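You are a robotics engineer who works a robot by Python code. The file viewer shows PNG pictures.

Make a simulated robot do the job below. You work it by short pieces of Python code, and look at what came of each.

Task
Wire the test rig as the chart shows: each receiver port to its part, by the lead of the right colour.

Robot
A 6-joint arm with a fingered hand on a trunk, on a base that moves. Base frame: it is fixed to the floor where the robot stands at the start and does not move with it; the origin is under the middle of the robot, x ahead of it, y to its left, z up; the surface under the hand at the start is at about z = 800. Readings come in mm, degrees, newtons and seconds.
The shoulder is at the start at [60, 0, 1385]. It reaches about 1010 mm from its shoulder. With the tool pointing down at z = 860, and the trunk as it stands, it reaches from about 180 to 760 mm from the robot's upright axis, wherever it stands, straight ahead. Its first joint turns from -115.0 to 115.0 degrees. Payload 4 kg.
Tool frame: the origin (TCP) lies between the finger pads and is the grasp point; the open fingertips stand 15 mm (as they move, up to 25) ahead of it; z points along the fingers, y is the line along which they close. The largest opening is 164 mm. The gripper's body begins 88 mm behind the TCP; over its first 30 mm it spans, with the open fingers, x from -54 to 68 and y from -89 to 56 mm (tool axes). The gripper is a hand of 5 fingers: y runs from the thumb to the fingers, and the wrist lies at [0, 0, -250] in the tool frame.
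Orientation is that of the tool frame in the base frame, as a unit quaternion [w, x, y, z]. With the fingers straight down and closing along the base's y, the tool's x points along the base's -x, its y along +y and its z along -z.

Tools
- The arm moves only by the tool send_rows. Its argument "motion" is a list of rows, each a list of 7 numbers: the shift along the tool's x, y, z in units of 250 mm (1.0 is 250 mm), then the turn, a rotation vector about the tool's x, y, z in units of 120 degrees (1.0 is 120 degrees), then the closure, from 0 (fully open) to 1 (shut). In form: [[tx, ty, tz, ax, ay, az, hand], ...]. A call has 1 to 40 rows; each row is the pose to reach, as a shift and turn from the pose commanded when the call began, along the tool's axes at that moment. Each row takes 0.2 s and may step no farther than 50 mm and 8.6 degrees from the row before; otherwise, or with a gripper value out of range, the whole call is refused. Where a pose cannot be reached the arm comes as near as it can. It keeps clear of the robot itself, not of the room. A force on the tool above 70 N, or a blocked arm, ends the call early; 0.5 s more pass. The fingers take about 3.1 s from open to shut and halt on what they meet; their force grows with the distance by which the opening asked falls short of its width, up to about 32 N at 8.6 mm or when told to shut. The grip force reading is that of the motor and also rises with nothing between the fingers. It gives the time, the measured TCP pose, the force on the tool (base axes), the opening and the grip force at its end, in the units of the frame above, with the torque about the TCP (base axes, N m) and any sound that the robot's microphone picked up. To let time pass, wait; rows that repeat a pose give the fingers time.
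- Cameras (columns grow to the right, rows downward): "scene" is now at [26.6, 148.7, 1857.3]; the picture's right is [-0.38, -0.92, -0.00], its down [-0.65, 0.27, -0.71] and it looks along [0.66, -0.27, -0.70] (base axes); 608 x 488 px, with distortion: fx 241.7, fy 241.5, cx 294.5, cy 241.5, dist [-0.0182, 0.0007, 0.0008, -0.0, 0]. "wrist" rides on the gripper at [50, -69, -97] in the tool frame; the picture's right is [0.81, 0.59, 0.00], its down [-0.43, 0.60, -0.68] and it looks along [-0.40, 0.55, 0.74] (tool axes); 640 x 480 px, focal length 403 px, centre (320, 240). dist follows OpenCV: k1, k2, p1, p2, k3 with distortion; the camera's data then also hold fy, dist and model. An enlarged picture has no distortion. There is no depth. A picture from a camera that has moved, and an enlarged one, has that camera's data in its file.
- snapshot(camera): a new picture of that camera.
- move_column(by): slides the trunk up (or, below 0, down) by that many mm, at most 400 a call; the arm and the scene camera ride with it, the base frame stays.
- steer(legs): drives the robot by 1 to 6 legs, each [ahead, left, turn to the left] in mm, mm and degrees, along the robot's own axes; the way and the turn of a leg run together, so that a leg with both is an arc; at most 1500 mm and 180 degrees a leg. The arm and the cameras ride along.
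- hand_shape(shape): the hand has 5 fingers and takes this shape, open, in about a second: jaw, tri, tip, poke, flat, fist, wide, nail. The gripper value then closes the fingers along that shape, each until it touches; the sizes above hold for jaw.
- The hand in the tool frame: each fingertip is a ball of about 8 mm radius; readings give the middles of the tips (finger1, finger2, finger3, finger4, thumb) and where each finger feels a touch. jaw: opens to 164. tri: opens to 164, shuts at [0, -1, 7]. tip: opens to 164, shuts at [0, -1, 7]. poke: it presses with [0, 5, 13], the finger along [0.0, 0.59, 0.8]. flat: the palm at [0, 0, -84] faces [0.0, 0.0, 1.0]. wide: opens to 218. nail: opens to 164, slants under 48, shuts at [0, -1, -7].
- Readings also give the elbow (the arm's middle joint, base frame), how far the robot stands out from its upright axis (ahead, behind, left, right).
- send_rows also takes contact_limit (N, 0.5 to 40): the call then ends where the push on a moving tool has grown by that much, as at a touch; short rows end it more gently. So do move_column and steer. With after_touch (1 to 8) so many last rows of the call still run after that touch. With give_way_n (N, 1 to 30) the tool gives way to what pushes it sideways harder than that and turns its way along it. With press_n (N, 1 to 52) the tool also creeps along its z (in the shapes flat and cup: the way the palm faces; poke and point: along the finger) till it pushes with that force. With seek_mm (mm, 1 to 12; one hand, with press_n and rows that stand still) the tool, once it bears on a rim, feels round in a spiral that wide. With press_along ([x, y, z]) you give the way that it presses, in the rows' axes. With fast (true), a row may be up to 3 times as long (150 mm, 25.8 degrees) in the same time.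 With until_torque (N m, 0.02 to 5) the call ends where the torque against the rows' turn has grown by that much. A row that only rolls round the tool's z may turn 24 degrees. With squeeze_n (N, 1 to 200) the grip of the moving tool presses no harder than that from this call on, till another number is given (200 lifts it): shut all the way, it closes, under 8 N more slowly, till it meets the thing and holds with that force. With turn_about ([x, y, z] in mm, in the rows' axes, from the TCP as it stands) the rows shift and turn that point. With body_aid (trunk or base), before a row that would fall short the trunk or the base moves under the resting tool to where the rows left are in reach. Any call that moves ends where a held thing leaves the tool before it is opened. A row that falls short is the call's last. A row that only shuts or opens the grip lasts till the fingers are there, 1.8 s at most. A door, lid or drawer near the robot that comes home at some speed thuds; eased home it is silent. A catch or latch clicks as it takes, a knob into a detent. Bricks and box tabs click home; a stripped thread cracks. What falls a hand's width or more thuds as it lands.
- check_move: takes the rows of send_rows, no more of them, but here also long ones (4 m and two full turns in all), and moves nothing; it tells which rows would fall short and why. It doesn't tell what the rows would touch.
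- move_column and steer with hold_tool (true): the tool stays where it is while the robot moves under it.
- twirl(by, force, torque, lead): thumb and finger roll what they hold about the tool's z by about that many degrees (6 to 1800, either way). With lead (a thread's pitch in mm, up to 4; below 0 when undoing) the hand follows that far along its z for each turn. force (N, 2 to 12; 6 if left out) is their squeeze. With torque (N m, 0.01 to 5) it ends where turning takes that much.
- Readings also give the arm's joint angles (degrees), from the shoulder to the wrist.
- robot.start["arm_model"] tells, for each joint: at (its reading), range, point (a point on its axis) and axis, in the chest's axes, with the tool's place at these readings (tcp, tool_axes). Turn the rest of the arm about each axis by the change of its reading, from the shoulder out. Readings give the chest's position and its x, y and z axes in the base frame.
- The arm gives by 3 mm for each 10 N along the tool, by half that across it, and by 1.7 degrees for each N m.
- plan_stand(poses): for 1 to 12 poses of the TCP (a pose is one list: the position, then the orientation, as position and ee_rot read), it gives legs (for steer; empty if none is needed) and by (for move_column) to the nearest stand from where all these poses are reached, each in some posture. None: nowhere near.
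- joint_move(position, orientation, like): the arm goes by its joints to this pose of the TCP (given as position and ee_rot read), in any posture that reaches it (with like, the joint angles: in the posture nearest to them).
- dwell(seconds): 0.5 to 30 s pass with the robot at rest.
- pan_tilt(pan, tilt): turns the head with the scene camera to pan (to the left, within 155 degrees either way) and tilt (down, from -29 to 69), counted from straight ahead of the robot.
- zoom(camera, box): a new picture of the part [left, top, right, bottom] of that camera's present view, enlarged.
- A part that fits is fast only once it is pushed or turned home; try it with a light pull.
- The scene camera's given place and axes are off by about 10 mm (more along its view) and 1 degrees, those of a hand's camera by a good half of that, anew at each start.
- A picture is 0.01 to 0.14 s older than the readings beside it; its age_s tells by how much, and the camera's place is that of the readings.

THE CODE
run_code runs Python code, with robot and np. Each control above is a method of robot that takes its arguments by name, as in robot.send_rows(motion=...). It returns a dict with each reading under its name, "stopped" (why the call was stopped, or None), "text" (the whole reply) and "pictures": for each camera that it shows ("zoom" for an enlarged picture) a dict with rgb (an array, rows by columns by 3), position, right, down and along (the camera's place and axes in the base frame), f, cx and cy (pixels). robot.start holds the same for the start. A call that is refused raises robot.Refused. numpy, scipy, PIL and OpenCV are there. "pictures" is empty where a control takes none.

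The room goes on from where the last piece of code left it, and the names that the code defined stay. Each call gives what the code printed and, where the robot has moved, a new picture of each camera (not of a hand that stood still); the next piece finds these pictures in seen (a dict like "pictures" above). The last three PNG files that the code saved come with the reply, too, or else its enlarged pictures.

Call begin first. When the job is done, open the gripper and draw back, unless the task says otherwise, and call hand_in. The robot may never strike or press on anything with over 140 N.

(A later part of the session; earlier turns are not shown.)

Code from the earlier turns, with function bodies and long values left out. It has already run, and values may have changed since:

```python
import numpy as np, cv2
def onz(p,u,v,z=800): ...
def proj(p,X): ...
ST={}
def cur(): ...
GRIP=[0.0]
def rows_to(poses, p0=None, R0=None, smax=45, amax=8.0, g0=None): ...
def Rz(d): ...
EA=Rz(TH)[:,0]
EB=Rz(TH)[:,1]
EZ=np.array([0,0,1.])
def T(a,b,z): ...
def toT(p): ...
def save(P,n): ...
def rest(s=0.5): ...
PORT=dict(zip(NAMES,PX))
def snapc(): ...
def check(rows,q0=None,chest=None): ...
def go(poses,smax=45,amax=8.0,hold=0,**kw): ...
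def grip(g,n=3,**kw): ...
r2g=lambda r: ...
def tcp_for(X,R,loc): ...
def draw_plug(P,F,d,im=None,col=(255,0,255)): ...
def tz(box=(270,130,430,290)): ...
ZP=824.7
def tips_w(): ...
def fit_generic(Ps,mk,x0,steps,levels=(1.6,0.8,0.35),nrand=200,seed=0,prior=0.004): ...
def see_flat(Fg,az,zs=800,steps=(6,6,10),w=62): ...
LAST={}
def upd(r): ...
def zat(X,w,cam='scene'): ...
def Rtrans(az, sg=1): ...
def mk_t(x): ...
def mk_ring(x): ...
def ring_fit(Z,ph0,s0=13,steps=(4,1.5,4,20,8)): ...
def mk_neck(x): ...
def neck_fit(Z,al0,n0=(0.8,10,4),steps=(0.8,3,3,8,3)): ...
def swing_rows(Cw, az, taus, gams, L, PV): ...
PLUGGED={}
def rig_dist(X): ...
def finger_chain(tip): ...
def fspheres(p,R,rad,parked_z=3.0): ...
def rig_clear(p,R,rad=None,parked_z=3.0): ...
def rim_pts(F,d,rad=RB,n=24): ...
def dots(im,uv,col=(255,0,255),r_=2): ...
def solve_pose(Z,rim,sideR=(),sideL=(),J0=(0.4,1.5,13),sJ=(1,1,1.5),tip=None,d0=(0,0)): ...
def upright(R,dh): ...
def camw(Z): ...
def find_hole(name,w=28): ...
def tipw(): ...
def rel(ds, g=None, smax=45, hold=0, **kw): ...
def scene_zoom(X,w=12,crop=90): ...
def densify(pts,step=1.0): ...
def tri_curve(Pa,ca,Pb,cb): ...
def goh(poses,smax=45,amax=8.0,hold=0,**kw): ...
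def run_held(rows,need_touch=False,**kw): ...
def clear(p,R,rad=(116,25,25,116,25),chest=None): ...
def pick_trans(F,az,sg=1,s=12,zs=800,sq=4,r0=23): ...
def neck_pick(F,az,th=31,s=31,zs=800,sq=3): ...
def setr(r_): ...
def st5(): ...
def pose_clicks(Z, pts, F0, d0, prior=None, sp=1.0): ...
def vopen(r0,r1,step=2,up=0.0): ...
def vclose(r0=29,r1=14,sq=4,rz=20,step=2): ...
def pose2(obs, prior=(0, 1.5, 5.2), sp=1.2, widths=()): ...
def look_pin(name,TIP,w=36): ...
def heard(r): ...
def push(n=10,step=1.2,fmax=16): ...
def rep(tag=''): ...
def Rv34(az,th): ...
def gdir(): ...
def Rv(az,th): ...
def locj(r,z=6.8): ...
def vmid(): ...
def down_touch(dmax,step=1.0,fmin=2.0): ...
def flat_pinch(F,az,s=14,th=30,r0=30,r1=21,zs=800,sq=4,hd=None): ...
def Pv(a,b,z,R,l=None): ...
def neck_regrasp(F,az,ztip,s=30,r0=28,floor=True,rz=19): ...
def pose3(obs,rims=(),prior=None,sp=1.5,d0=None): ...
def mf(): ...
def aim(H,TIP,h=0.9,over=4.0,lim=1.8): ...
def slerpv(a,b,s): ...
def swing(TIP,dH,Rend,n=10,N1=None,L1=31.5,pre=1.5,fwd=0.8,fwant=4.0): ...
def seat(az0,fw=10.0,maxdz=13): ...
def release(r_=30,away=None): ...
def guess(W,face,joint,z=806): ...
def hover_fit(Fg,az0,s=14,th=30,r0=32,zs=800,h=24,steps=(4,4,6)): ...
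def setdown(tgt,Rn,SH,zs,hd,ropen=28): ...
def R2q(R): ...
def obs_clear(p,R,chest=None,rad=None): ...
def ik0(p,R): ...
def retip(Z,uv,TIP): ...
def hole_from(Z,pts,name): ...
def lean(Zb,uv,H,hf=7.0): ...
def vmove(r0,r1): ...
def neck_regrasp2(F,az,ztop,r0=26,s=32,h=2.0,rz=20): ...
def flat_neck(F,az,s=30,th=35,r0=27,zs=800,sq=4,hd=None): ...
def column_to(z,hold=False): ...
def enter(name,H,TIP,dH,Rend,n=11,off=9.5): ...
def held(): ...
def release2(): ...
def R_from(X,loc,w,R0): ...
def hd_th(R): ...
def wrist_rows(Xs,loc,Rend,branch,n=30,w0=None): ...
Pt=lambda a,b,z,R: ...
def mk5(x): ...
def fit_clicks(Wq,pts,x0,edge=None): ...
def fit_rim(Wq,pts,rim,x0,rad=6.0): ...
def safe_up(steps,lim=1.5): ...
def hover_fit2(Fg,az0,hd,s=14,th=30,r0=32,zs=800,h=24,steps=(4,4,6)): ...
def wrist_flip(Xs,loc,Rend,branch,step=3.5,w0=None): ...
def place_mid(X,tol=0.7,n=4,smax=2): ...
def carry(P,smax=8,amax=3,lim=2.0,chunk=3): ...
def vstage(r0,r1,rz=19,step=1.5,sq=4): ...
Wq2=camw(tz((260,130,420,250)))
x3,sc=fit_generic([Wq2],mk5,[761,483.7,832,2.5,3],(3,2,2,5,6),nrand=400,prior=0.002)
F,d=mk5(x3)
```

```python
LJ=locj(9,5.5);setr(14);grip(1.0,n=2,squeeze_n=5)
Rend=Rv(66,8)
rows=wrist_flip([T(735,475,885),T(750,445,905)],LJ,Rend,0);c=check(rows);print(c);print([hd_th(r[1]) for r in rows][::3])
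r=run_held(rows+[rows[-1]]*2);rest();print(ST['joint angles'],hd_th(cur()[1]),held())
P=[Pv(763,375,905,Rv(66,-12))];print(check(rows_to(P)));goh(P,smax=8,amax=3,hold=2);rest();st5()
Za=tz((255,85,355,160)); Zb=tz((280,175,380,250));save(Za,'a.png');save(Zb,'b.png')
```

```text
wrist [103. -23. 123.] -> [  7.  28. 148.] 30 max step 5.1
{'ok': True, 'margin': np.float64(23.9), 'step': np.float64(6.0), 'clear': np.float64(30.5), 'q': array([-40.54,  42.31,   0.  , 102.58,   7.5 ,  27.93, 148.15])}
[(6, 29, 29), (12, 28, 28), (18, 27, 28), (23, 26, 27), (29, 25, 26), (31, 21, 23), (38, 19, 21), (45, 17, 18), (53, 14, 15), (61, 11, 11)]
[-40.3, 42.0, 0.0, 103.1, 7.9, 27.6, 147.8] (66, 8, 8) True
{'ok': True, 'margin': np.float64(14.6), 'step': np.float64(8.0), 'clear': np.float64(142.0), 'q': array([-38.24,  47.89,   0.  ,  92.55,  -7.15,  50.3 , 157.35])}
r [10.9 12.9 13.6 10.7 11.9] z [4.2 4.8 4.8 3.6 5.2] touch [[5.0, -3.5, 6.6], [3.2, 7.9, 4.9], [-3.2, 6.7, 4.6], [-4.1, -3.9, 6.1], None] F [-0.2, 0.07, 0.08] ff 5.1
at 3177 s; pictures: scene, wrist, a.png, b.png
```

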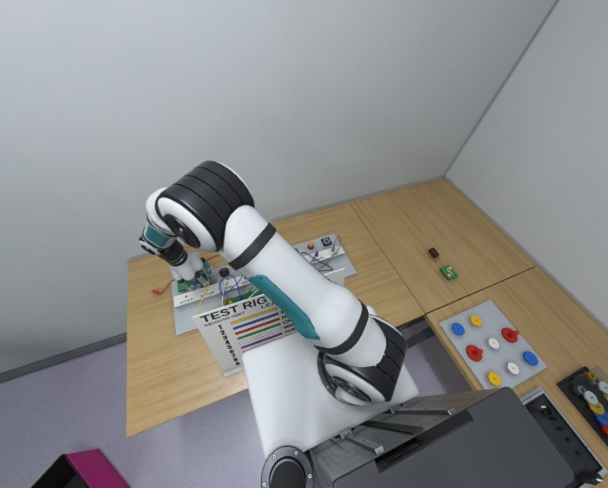

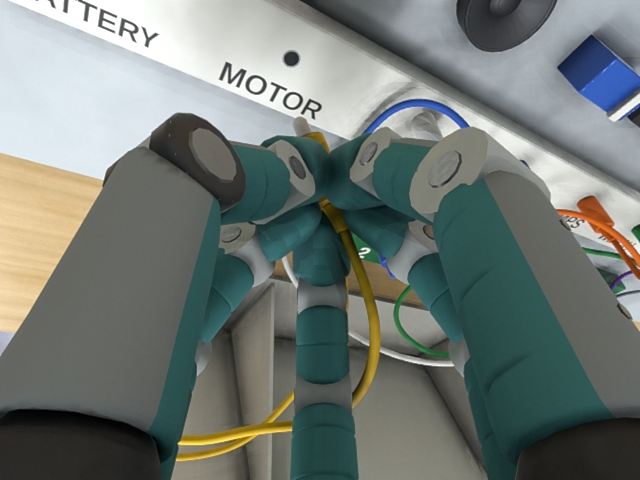

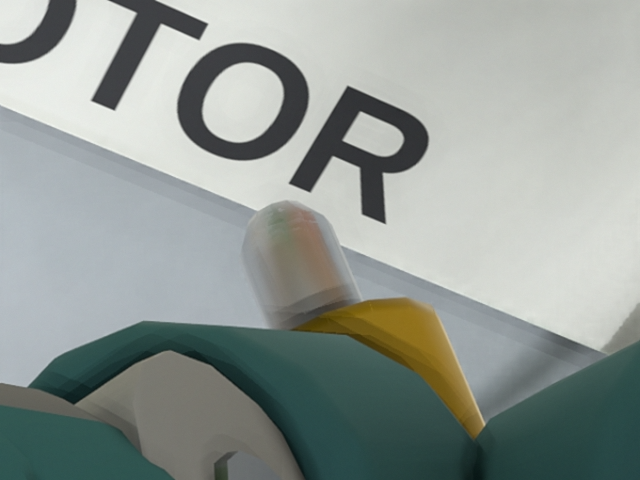

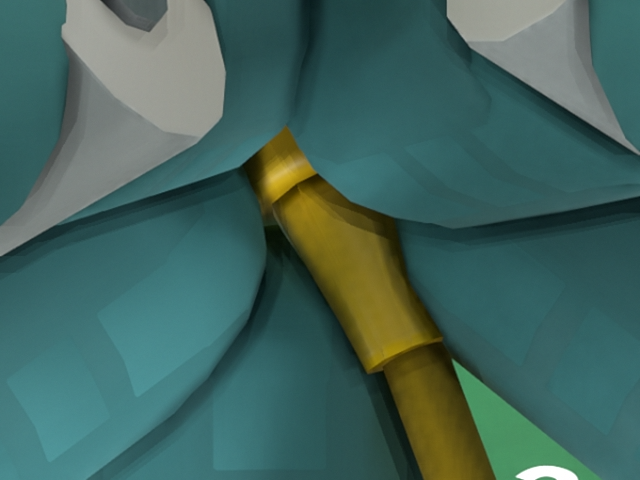

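```python
F,d=pose3([(Za,6.9,(289,247)),(Zb,-34,(405,357))],prior=[0,7,4.8]);TIP=F+6.9*d;dH=d
H,im=find_hole('MOTOR');p,R=cur();t=H+EZ*10-(p+R@TIP);print(toT(t));rel([t*[1,1,0.2],t],smax=6,hold=2);rest();st5()
Za=tz((255,85,355,160)); Zb=tz((280,175,380,250));save(Za,'a.png');save(Zb,'b.png')
```

```text
F [  0.85 -12.2   26.36] d [ 0.03 -0.66  0.75] tilt 41.7 tip [  1.06 -16.78  31.51] J [-0.17 10.4   0.97] res 0.01
hole MOTOR [ 0.93 -0.6   3.28] 0.64
[ -3.    -2.22 -40.55]
r [10.9 12.9 13.6 10.7 11.9] z [4.2 4.8 4.8 3.6 5.2] touch [[5.8, -3.6, 5.9], [3.3, 7.5, 4.9], [-2.8, 7.1, 5.4], [-5.0, -3.3, 6.4], None] F [-0.24, -0.4, -0.31] ff 5.0
at 3179 s; pictures: scene, wrist, a.png, b.png
```

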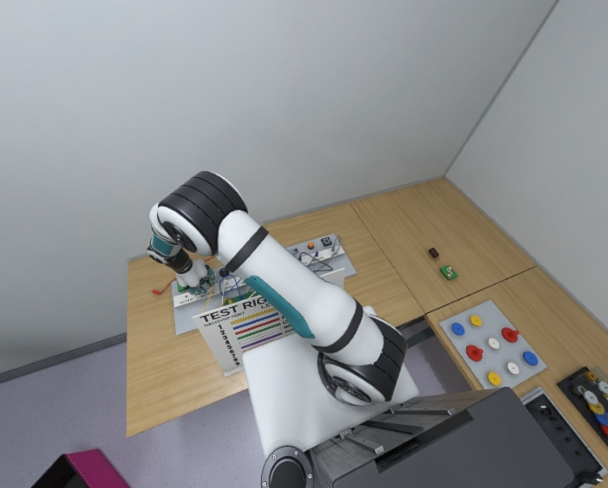

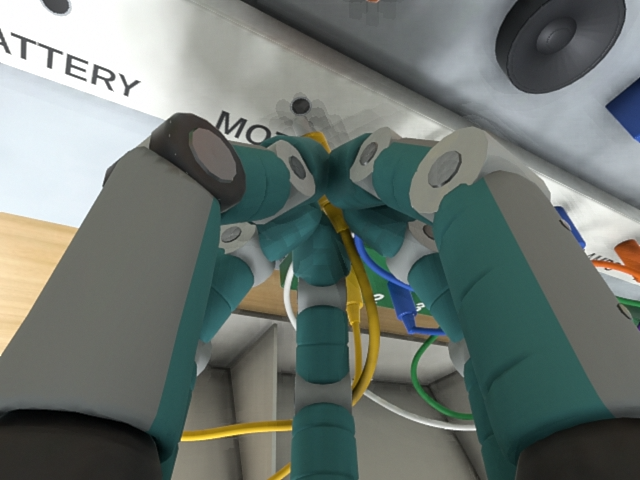

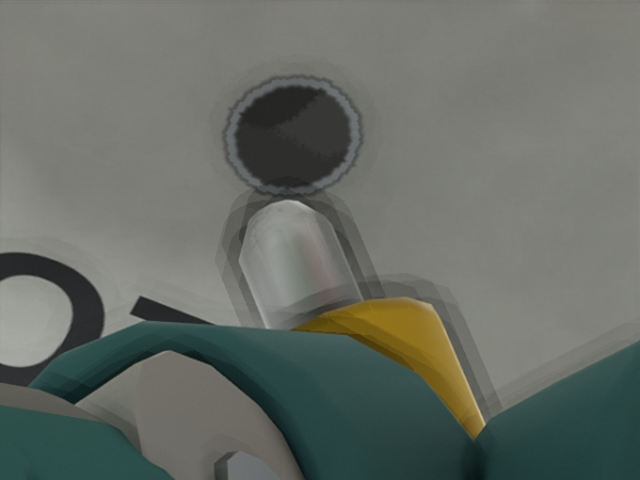

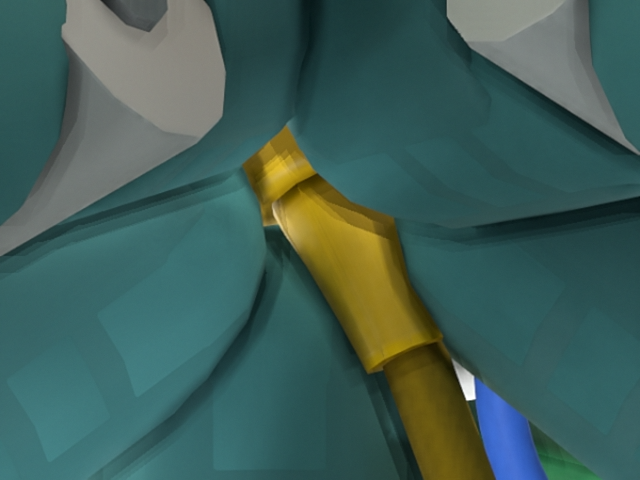

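```python
Z,W,H=look_pin('MOTOR',TIP)
Zh,Zb=enter('MOTOR',H,TIP,dH,Rv(66,-5),n=10,off=6)
```

```text
hole [ 0.48 -0.8 ] 0.56 tip px [321.61 307.67]
t [ 1.4  -0.04 -8.35] los 37.0
stop: stopped in row 3: the held thing left the tool; the commanded pose is 
along -0.8 [-0.27 -1.19  2.18]
hole [-0.56 -1.82] 0.45 tip px [321.61 307.67]
L0 34.8 N0 [0.02 6.37 5.5 ]
1 [-1.  -1.   2.7] 0.4 [] 
2 [-1.  -1.8  3.3] 0.6 [] 
3 [-1.3 -1.7  2.8] 0.9 [] 
4 [-1.  -1.2  3. ] 1.2 [] 
5 [-1.2 -0.7  4. ] 1.2 [] 
6 [-0.6 -1.   4. ] 1.2 [] 
7 [-0.5 -0.2  4.2] 1.1 [] 
8 [-1.3  0.1  2. ] 1.7 [] 
9 [ 0.4 -0.9  4.2] 1.7 [] 
10 [-1.4 -0.8  2.7] 2.0 [] 
r [ 9.9 11.1 12.2 10.7 11.9] z [4.2 5.3 5.1 3.6 5.2] touch [None, [4.6, 5.5, 6.2], [-6.6, 4.8, 8.1], None, None] F [-1.6, -0.3, 2.7] ff 5.3
at 3191 s; pictures: scene, wrist, a.png, b.png, c.png
```

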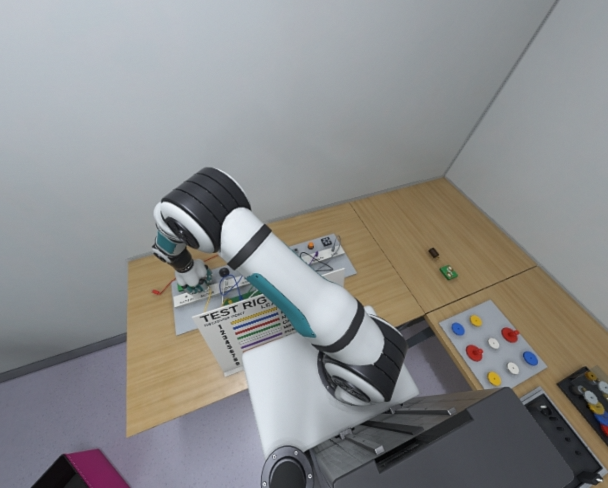

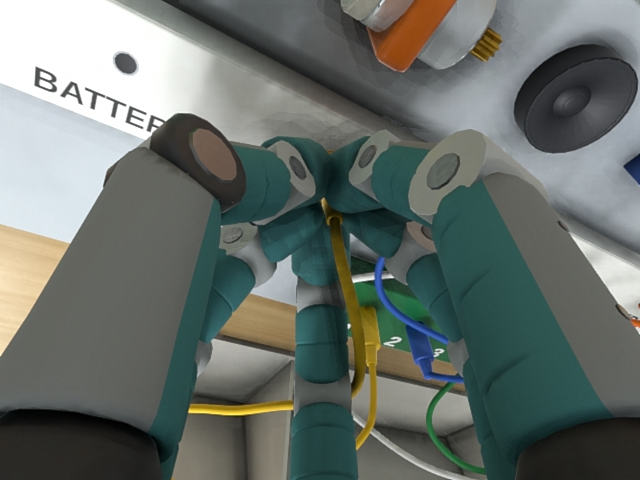

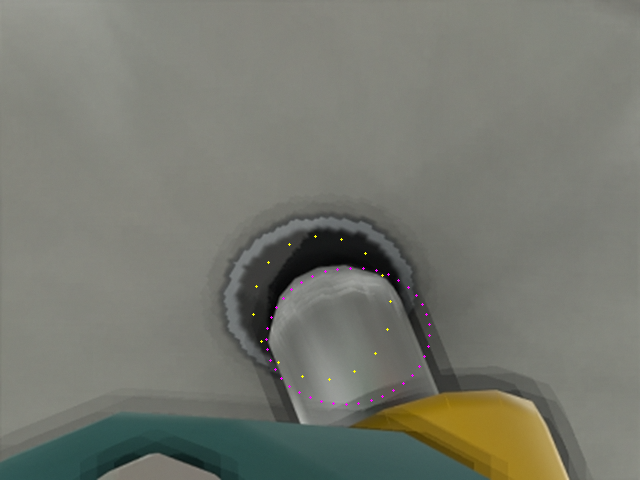

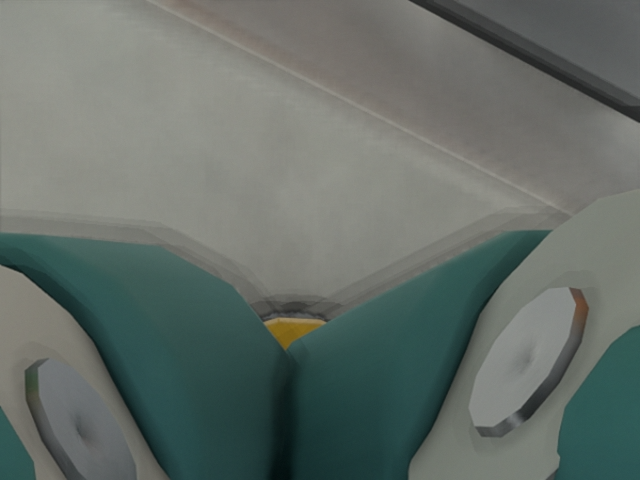

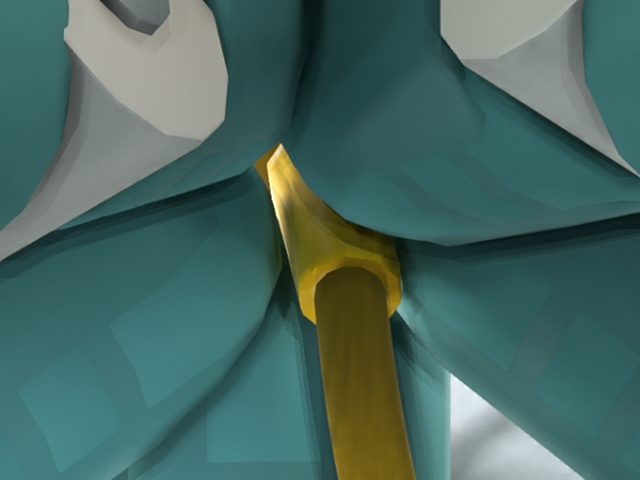

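```python
Hh=onz(camw(Zh),296,304+52,ZP);print(toT(Hh-H))
e=lean(Zb,(350,297),(Hh+H)/2)
rel([-e*0.78-EZ],hold=1)
ok=seat(0,fw=10,maxdz=18);print(ok);st5()
```

```text
[ 0.26 -0.95  0.01]
joint off [3.18 2.87 0.  ] deg 5.7
(0, 0) 4.9 [-0.3 -1.  10.2] False
(1.6, 0) 6.4 [-0.7 -0.8  7.2] True
seated [-1.3 -0.7  9.8] [772.21 393.57 850.72]
True
r [ 9.9 10.2 11.7  8.9 11.9] z [4.2 3.5 4.6 3.9 5.2] touch [None, [4.4, 5.9, 6.7], [-6.1, 5.6, 8.2], None, None] F [-1.5, -0.2, 9.8] ff 5.2
at 3196 s; pictures: scene, wrist
```

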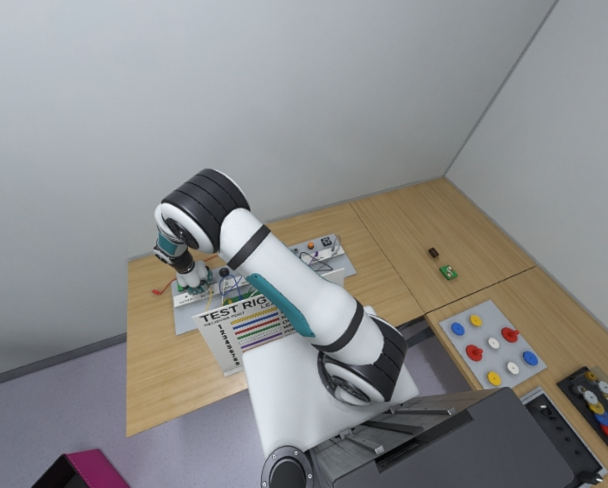

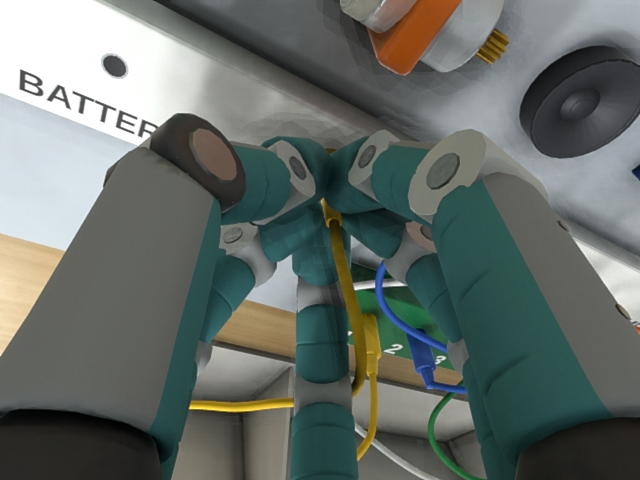

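```python
PLUGGED['MOTOR']='yellow'
rel([EZ*3])
grip(r2g(21),n=3,squeeze_n=4);setr(21);st5()
safe_up([EZ*8,EZ*8,EZ*8,EZ*8,EZ*8],lim=1.2)
```

```text
r [20.1 21.2 22.1 21.4 21. ] z [6.6 7.3 5.6 7.2 7.3] touch None F [0.13, 0.12, 1.47] ff 0.2
[773. 394. 864.] [-0.3  0.1 -0.1] None
[772. 393. 872.] [-0.1 -0.3 -0.3] None
[773. 393. 880.] [-0.3 -0.2  0.2] None
[773. 393. 888.] [0.1 0.1 0.3] None
[772. 394. 895.] [-0.1 -0.1  0.1] None
at 3204 s; pictures: scene, wrist
```

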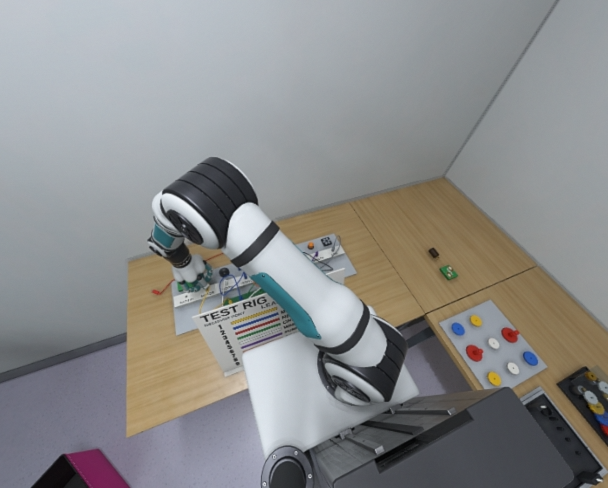

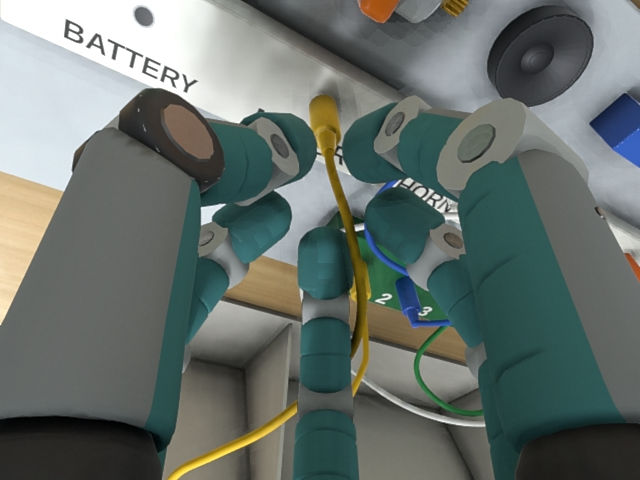

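```python
safe_up([EZ*8,EZ*8,EZ*8,EZ*8,EZ*8],lim=1.1)
Zs=zat(PORT['MOTOR']+EZ*50,50,'scene');save(Zs,'a.png')
```

```text
[772. 391. 903.] [0.2 0.2 0.5] None
[771. 393. 911.] [-0.  -0.  -0.1] None
[771. 392. 919.] [-0.2  0.2  0.4] None
[773. 393. 927.] [-0.1 -0.3 -0. ] None
[771. 393. 938.] [-0.5 -0.1  0.2] None
at 3208 s; pictures: scene, wrist, a.png
```

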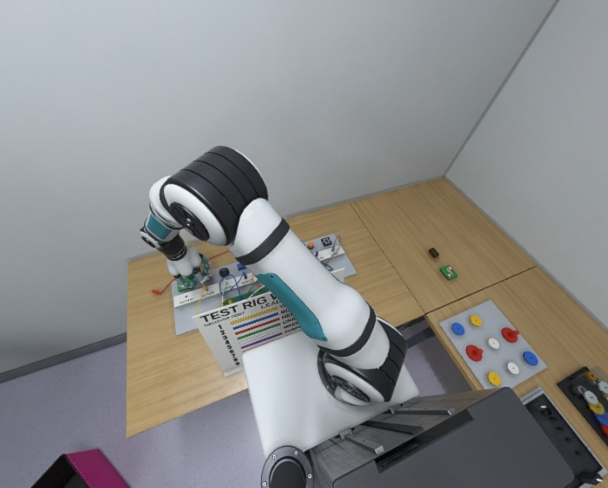

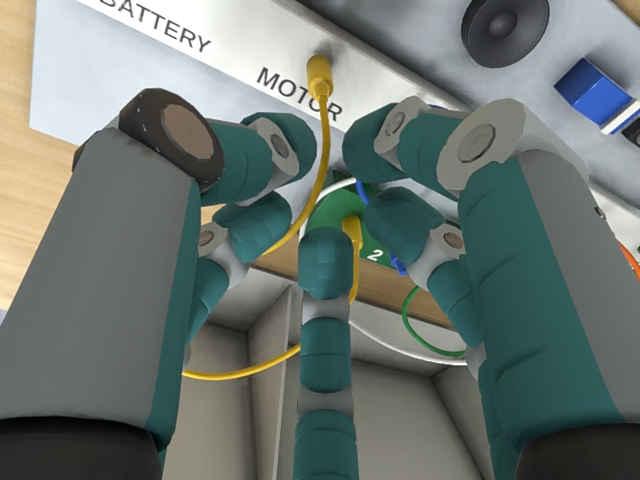

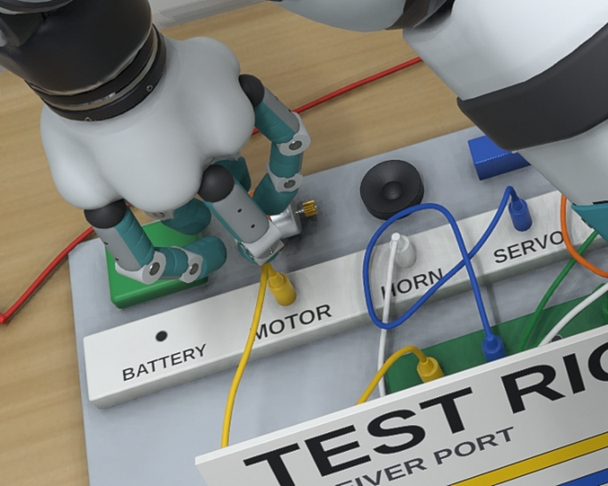

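```python
ok=safe_up([EZ*20,EZ*40],lim=1.2)
setr(70)
P=[(T(740,420,1060),Rv(110,0),r2g(70))];print(check(rows_to(P)));go(P,smax=25,hold=6);rest();W1=snapc()
```

```text
[772. 393. 956.] [ 0.4 -0.  -0. ] None
[771. 394. 996.] [-0.3  0.4  0.2] None
{'ok': True, 'margin': np.float64(25.3), 'step': np.float64(7.4), 'clear': np.float64(108.5), 'q': array([-40.62,  26.51,   0.  , 102.37,   0.05,  50.98, 110.61])}
at 3214 s; pictures: scene, wrist
```

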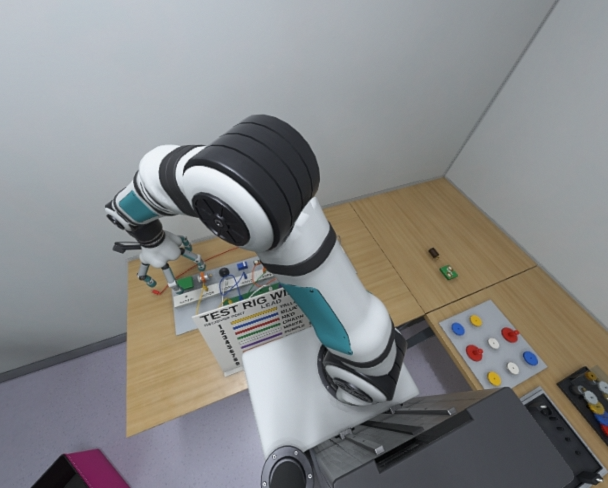

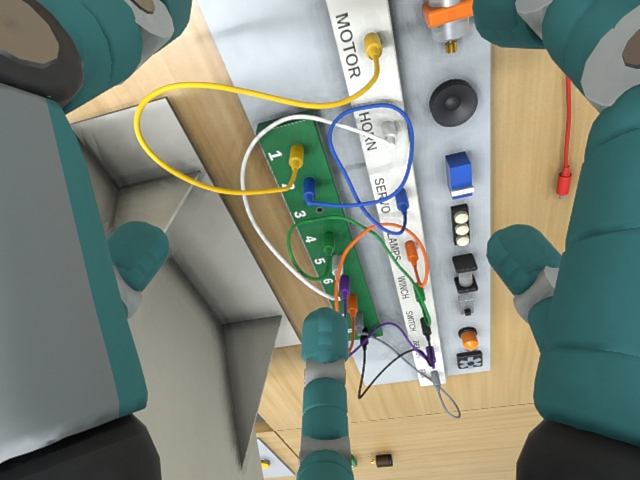

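```python
column_to(1330,True);setr(28)
P=[(T(830,330,1060),Rv(190,10),r2g(28)),(T(925,215,960),Rv(270,22),None)]
c=check(rows_to(P));print(c);go(P,smax=30,hold=2);rest();W=snapc()
Fg=T(938.3,178,806);print(proj(W,Fg))
```

```text
{'ok': True, 'margin': np.float64(20.0), 'step': np.float64(10.2), 'clear': np.float64(46.0), 'q': array([-21.65,  61.71,   0.  ,  74.93, -25.21,  54.48, -51.53])}
[330.79  89.6 ]
at 3222 s; pictures: scene, wrist
```

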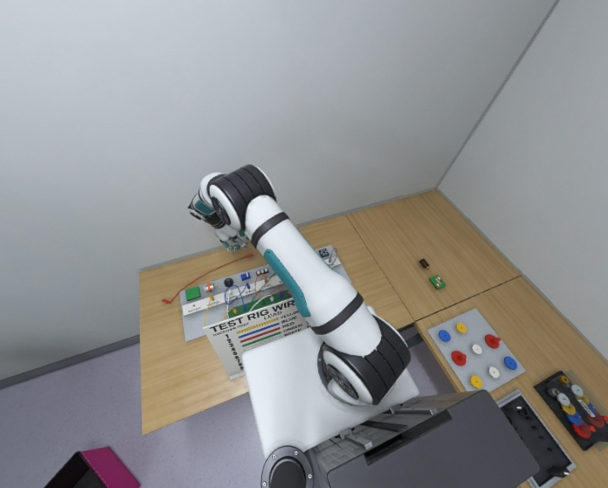

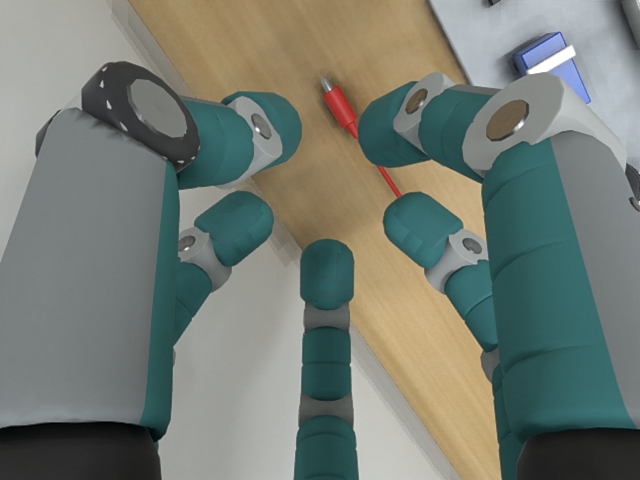

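```python
Fg,az0=guess(W,(331,91),(357,135),806);az0%=360;print(toT(Fg),az0)
F,az,sc=hover_fit2(Fg,az0,az0,s=15,th=26,r0=28,steps=(5,5,8))
X=F-Rz(az)@EA*15;X[2]=808;Rp=Rv(az,26);print(clear(tcp_for(X,Rp,locj(28)),Rp,(28,)*5))
if sc>0.35:
    Rp=flat_pinch(F,az,s=16,th=26,r0=28,sq=4.5)
    rel([EZ*5,EZ*20+EB*3],hold=2);print(held());st5()
    Zp=tz((230,130,450,295));save(Zp,'b.png')
```

```text
[938.65 178.79 806.  ] 269.71573149440565
{'ok': True, 'margin': np.float64(27.7), 'step': np.float64(4.0), 'clear': np.float64(42.8), 'q': array([-19.39,  76.52,   0.  ,  66.14, -31.91,  51.17, -46.96])}
fit [938.8  179.41 806.  ] 270.1 0.54
32.225934329522374
rig [14.99  1.27  1.27 14.99 23.47]
err [ 1.05 -1.67]
down 4.0 [937.78 195.21 809.78]
r [28.4 27.2 27.  27.6 27.9] z [6.9 6.7 6.9 6.8 7.3] touch [None, [11.7, 24.3, 16.1], None, None, None] F [0.4, -0.2, 1.3] ff 0.1
None
r [10.9 14.5 14.6 10.3 12.8] z [4.3 6.3 5.8 3.9 5.5] touch [None, [7.7, 9.0, 8.3], [-5.9, 9.3, 7.8], None, None] F [0.2, 0.4, 0.5] ff 5.1
True
r [10.9 14.5 14.6 10.3 12.8] z [4.3 6.3 5.8 3.9 5.5] touch [None, [6.2, 9.1, 7.3], [-5.9, 10.3, 8.4], None, None] F [-0.53, -0.01, 0.46] ff 4.7
at 3237 s; pictures: scene, wrist, a.png, b.png
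```

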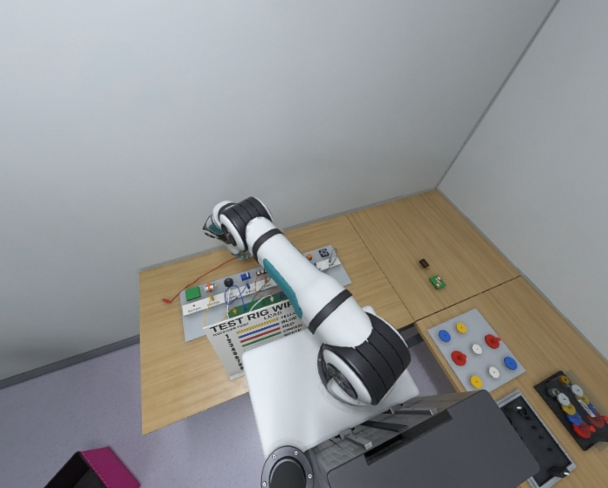

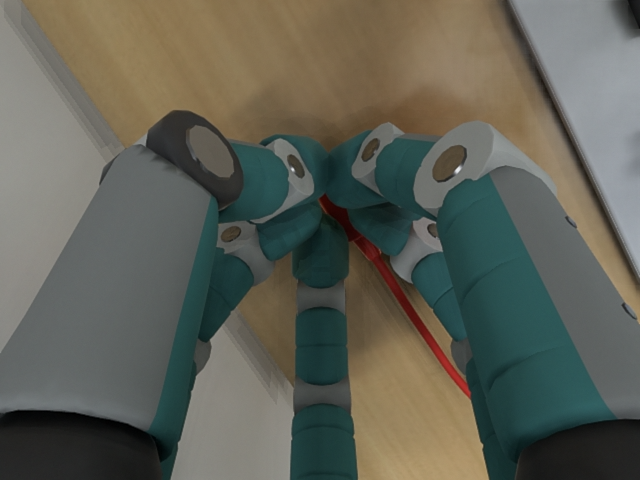

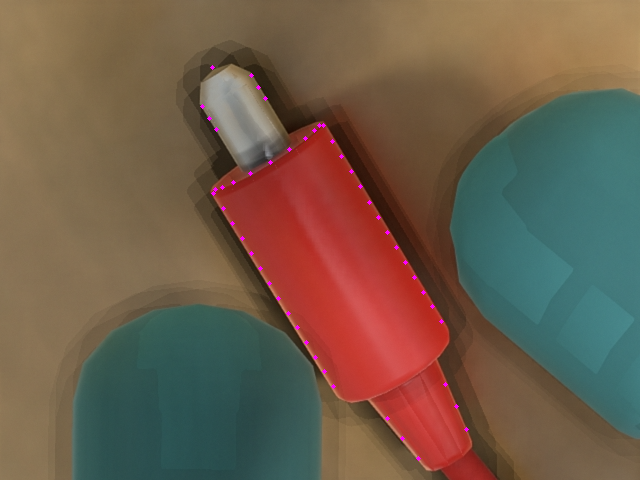

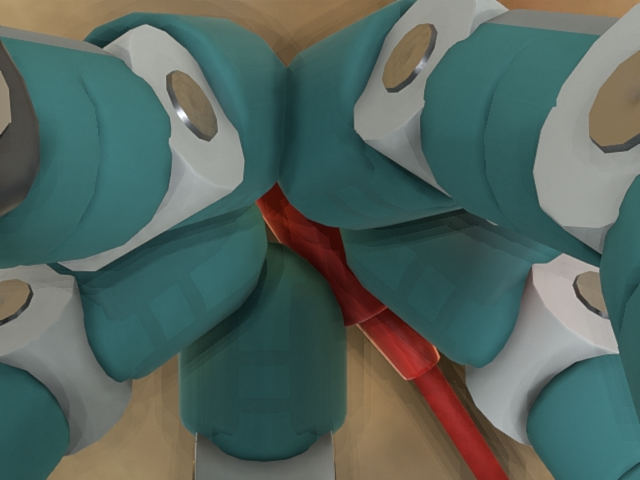

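```python
rel([-EZ*14-EB*3],smax=5,hold=1);down_touch(10,1.0,1.5)
vopen(15,28,up=3.0);rest()
Fg=T(*vmid())+Rz(270)@EA*16;Fg[2]=806
F,az,sc,im=see_flat(Fg,270,steps=(5,5,8),w=80);print(toT(F),az,sc);save(im,'a.png')
def flat_pinch2(F,az,s=15,th=26,r0=28,zs=800,sq=4,hd=None,fmin=2.4):
    Rp=Rv(az if hd is None else hd,th);X=F-Rz(az)@EA*s;X[2]=zs+8;setr(r0)
    pp=tcp_for(X,Rp,locj(r0))
    go([(pp+[0,0,8],Rp,r2g(r0))],hold=2,smax=5);x=toT(X);place_mid([x[0],x[1],zs+13],tol=0.8,n=2)
    down_touch(9,1.0,fmin);vclose(r0,21,sq,21,2.5);return Rp
if sc>0.35:
    Rp=flat_pinch2(F,az,s=16,sq=4.2)
    rel([EZ*5,EZ*20+EB*3],hold=2);print(held());st5()
    Zp=tz((230,130,450,295));save(Zp,'b.png')
```

```text
down 7.0 [940.32 189.7  812.36]
r [10.9 13.1 14.6 10.3 12.8] z [4.3 6.  5.8 3.9 5.5] touch [None, [5.5, 8.1, 7.0], [-6.9, 8.4, 6.8], None, None] F [0.4, -0.4, 1.9] ff 4.7
None
r [27.9 27.2 27.3 27.6 28.3] z [6.3 6.9 6.3 7.1 6.7] touch None F [0.26, -0.42, -0.41] ff 0.1
[937.55 173.38 806.  ] 271.6279263918758 0.49366384537071434
mid [937.7  188.76 811.65] want [937.1  189.38 813.  ] None
down 7.0 [937.76 189.88 808.23]
r [27.9 27.5 26.8 27.6 28.3] z [6.3 6.  6.4 7.1 6.7] touch [None, [11.9, 23.1, 15.3], [-11.6, 23.3, 14.9], None, None] F [-1.1, 0.5, 6.6] ff 0.1
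None
r [12.8 17.4 17.3 13.  14.1] z [3.4 4.7 4.6 4.4 4. ] touch [None, [6.1, 12.4, 6.8], [-5.2, 11.9, 7.6], None, None] F [-0.1, 0.1, 0.6] ff 4.1
True
r [12.8 17.4 17.3 13.  14.1] z [3.4 4.7 4.6 4.4 4. ] touch [None, [5.6, 12.3, 6.9], [-5.5, 11.4, 6.5], None, None] F [0.07, -0.1, 0.29] ff 4.0
at 3261 s; pictures: scene, wrist, a.png, b.png
```

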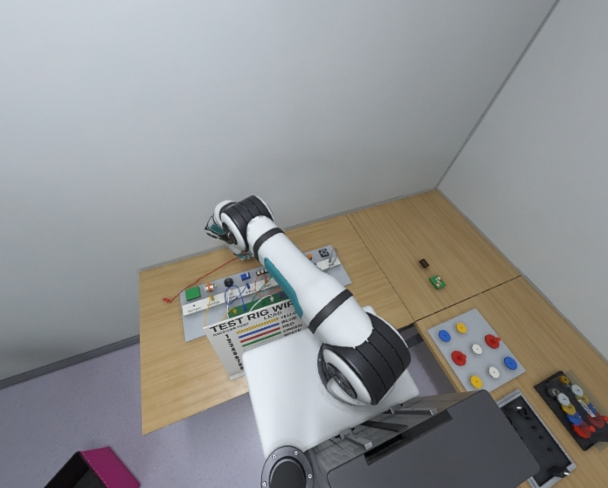

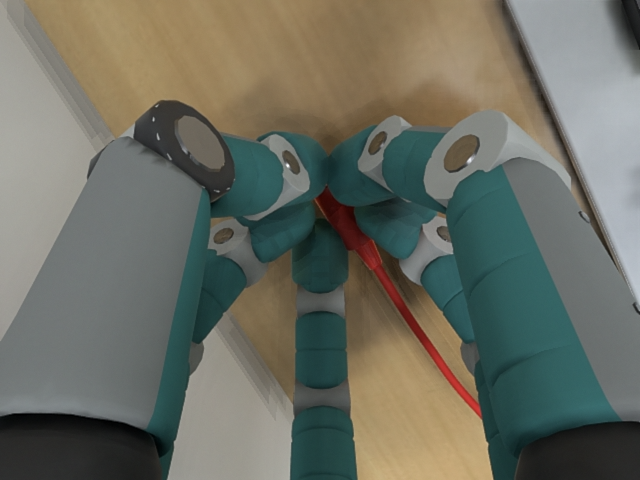

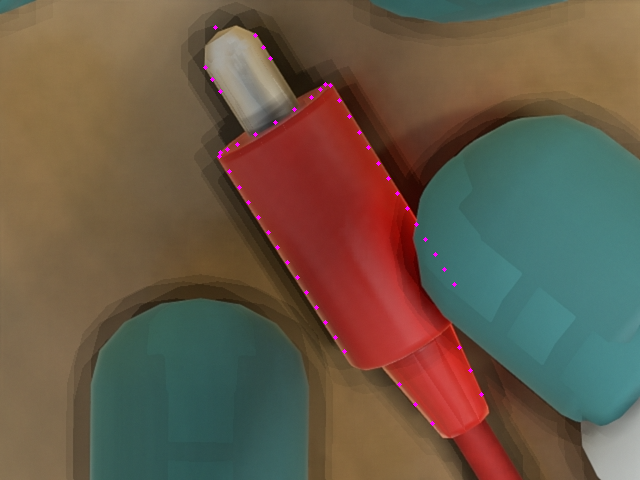

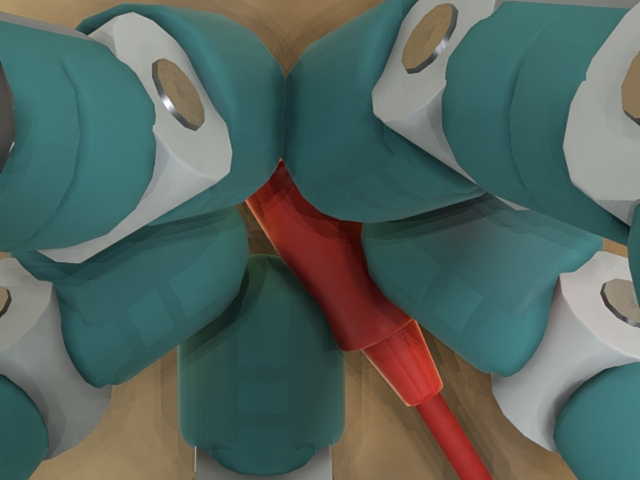

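```python
LJ=locj(16,5.5);setr(15)
P=[Pv(928,225,920,Rv(270,22)),Pv(905,290,1020,Rv(270,14))]
print(check(rows_to(P)));goh(P,smax=20,hold=2);print(held())
column_to(1460,True);print(held())
P=[Pv(880,410,1140,Rv(270,10)),Pv(850,485,1220,Rv(270,8)),Pv(835,505,1290,Rv(270,8))]
c=check(rows_to(P));print(c);goh(P,smax=12,hold=2);print(held());st5()
Zs=zat(T(830,550,900),90,'scene');save(Zs,'a.png')
```

```text
{'ok': True, 'margin': np.float64(26.3), 'step': np.float64(4.9), 'clear': np.float64(39.8), 'q': array([-25.  ,  51.83,   0.  ,  80.34, -15.54,  54.71, -55.19])}
True
True
{'ok': True, 'margin': np.float64(8.5), 'step': np.float64(3.7), 'clear': np.float64(75.0), 'q': array([-42.23,  47.65,   0.  ,  65.16,  -6.2 ,  72.52, -45.6 ])}
True
r [12.8 16.4 17.3 13.  14.1] z [3.4 5.1 4.6 4.4 4. ] touch [None, [6.1, 11.6, 6.5], [-6.5, 12.3, 7.3], None, None] F [0.04, 0.21, -0.1] ff 4.2
at 3276 s; pictures: scene, wrist, a.png
```

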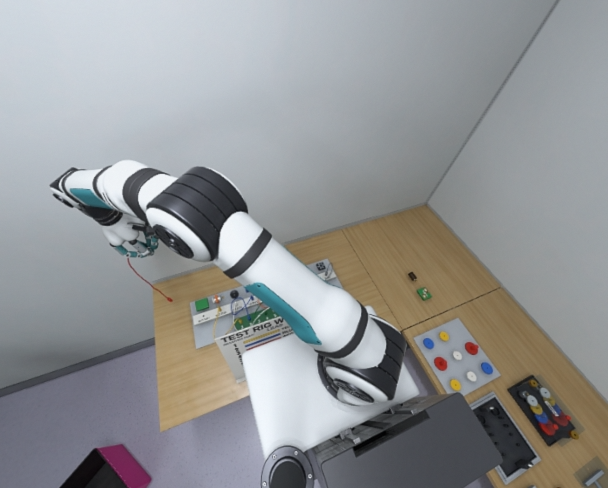

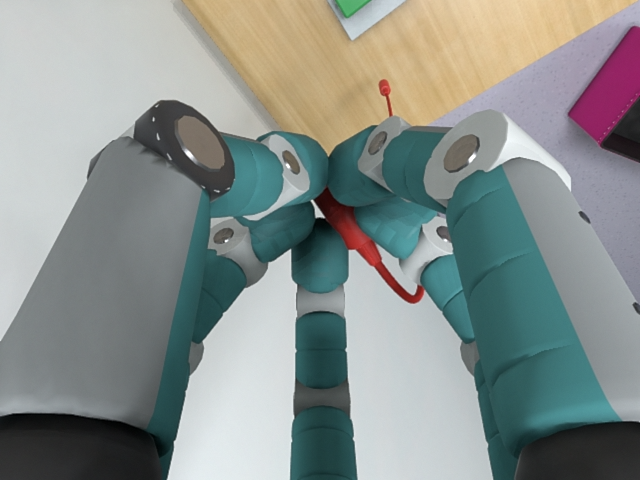

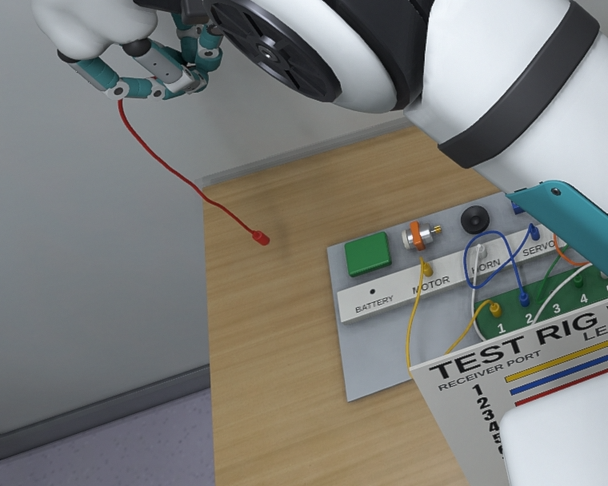

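```python
P=[Pv(760,500,1280,Rv(272,10)),Pv(535,480,1260,Rv(276,15))]
print(check(rows_to(P)));goh(P,smax=14,hold=2);rest(1.5);print(held())
P=[Pv(535,478,1195,Rv(276,15)),Pv(550,485,1140,Rv(276,15)),Pv(620,500,1080,Rv(276,15))]
print(check(rows_to(P)));goh(P,smax=12,hold=2);print(held())
column_to(1300,True);print(held())
P=[Pv(700,508,980,Rv(276,15)),Pv(750,513,900,Rv(276,15))]
print(check(rows_to(P)));goh(P,smax=15,hold=2);print(held());column_to(1236,True);rest();st5()
Zp=tz((230,130,450,295));save(Zp,'a.png')
```

```text
{'ok': True, 'margin': np.float64(11.7), 'step': np.float64(7.9), 'clear': np.float64(176.7), 'q': array([-67.15,  24.05,   0.  , 109.82,  -8.36,  59.44, -23.72])}
True
{'ok': True, 'margin': np.float64(25.7), 'step': np.float64(4.4), 'clear': np.float64(75.1), 'q': array([-59.61,  51.26,   0.  ,  95.66, -12.29,  45.78, -26.79])}
True
True
{'ok': True, 'margin': np.float64(23.4), 'step': np.float64(6.0), 'clear': np.float64(76.8), 'q': array([-50.19,  64.85,   0.  ,  72.15, -13.15,  54.17, -37.02])}
True
r [12.8 16.4 15.2 12.8 14.1] z [3.4 5.1 5.4 3.  4. ] touch [None, [5.6, 10.7, 7.6], [-6.1, 10.0, 7.1], None, None] F [-0.46, 0.05, -0.22] ff 5.1
at 3299 s; pictures: scene, wrist, a.png
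```

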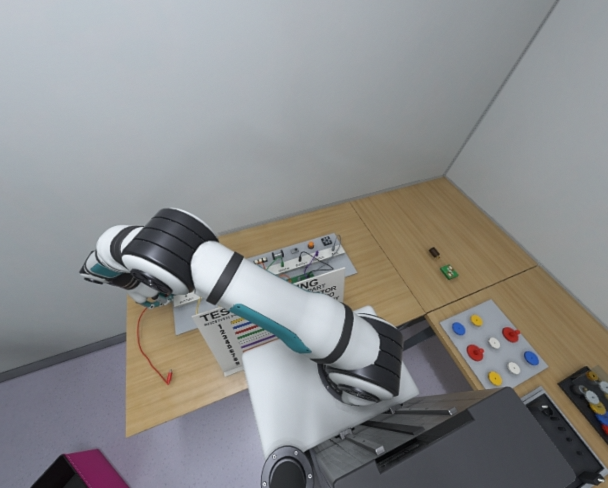

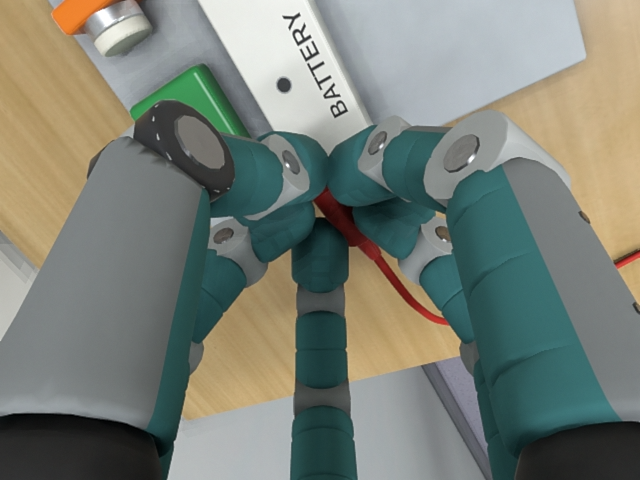

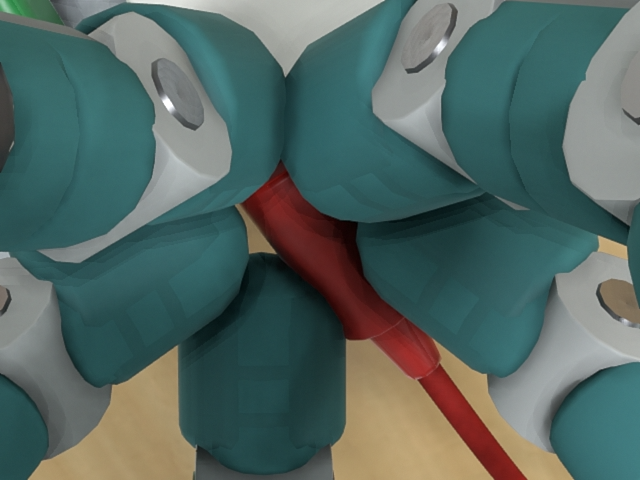

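```python
Fh,dh,res=pose_clicks(Zp,[(-24,(381,312)),(-34,(425,367))],[0,0,12],-gdir()*0.9+[0,0,.2],prior=[0,10.6,7.4],sp=0.7)
pit=np.degrees(np.arcsin(dh[2]));print(Fh,dh,res,'pitch',pit,'yaw',np.degrees(np.arctan2(dh[0],-dh[1])))
SH=Fh-24*dh;print(SH)
Rn=Rv(275,12);print(toT(Rn@dh))
tgt=T(765,515,ZP+6)
if 0<pit<28:
    F,az,sc=setdown(tgt,Rn,SH,ZP,274,28)
```

```text
[-0.14 -3.16  9.67] [-0.04 -0.99  0.15] 0.2583938654333099 pitch 8.741311323880966 yaw -2.117355913838496
[ 0.73 20.55  6.02]
[ 0.12 -0.99  0.06]
stop: stopped in row 2: the held thing left the tool; the commanded pose is 
down 5.0 [765.67 506.59 834.95]
r [12.8 16.1 15.2 12.2 14.1] z [3.4 5.4 5.4 3.7 4. ] touch [None, [6.0, 10.1, 7.0], [-5.9, 11.0, 5.8], None, None] F [-0.2, -1.0, 1.9] ff 3.9
None
r [28.5 26.8 26.8 28.5 28.3] z [6.9 6.9 6.8 7.1 7.1] touch None F [0.22, -0.72, 0.3] ff 0.1
fit [769.24 494.25 830.7 ] 272.5 0.46 [766.14 508.7  834.6 ]
at 3308 s; pictures: scene, wrist, a.png
```

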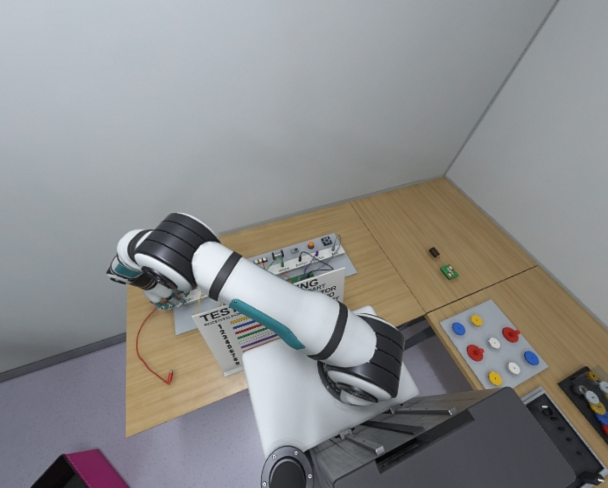

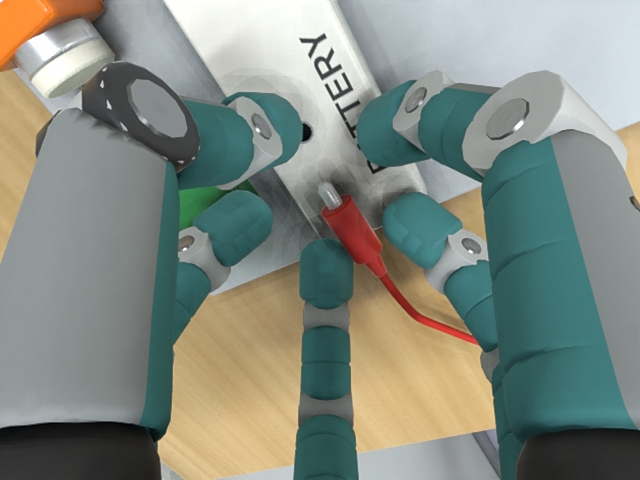

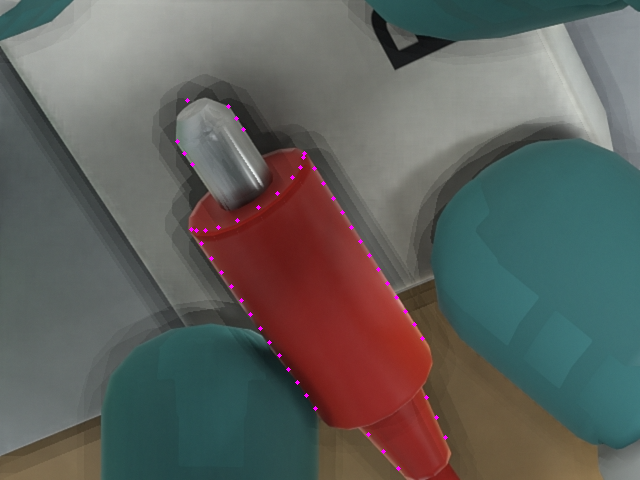

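```python
m=vmid();M=T(*m);setr(28)
Rn=Rv(273,27.5);N=F-Rz(az)@EA*32;N0=N.copy();N0[2]=m[2]+1.5
P=[(tcp_for(M+EZ*1.5,Rv(274,18),locj(28)),Rv(274,18),None),(tcp_for(M+EZ*1.5,Rn,locj(28)),Rn,None),(tcp_for(N0,Rn,locj(28)),Rn,None)]
print(check(rows_to(P)))
go(P,smax=5,amax=4,hold=2);rest();st5();print(tips_w())
Wq2=camw(tz((260,140,420,260)))
f0=toT(F)
x3,sc=fit_generic([Wq2],mk5,[f0[0]-1,f0[1],832,az,4],(2,3,2,5,8),nrand=400,prior=0.002);print(x3,sc)
F,d=mk5(x3);save(draw_plug(Wq2,F,d),'a.png');print([toT(F-d*s) for s in (-9.6,0,24,32.5)])
```

```text
{'ok': True, 'margin': np.float64(6.0), 'step': np.float64(7.4), 'clear': np.float64(110.3), 'q': array([-52.17,  74.39,   0.  ,  52.64, -18.17,  75.04, -32.62])}
r [28.5 28.4 26.8 28.5 28.3] z [6.9 7.3 6.8 7.1 7.1] touch None F [0.08, -0.15, -0.32] ff 0.0
[[742.37 495.89 850.42]
 [751.25 524.63 835.46]
 [783.45 525.57 836.34]
 [796.41 498.62 850.15]
 [770.12 480.06 859.01]]
[768.69 492.87 831.96 271.84   1.38] 0.5801188402997935
[array([769.  , 483.28, 832.19]), array([768.69, 492.87, 831.96]), array([767.92, 516.85, 831.38]), array([767.65, 525.34, 831.18])]
at 3311 s; pictures: scene, wrist, a.png
```

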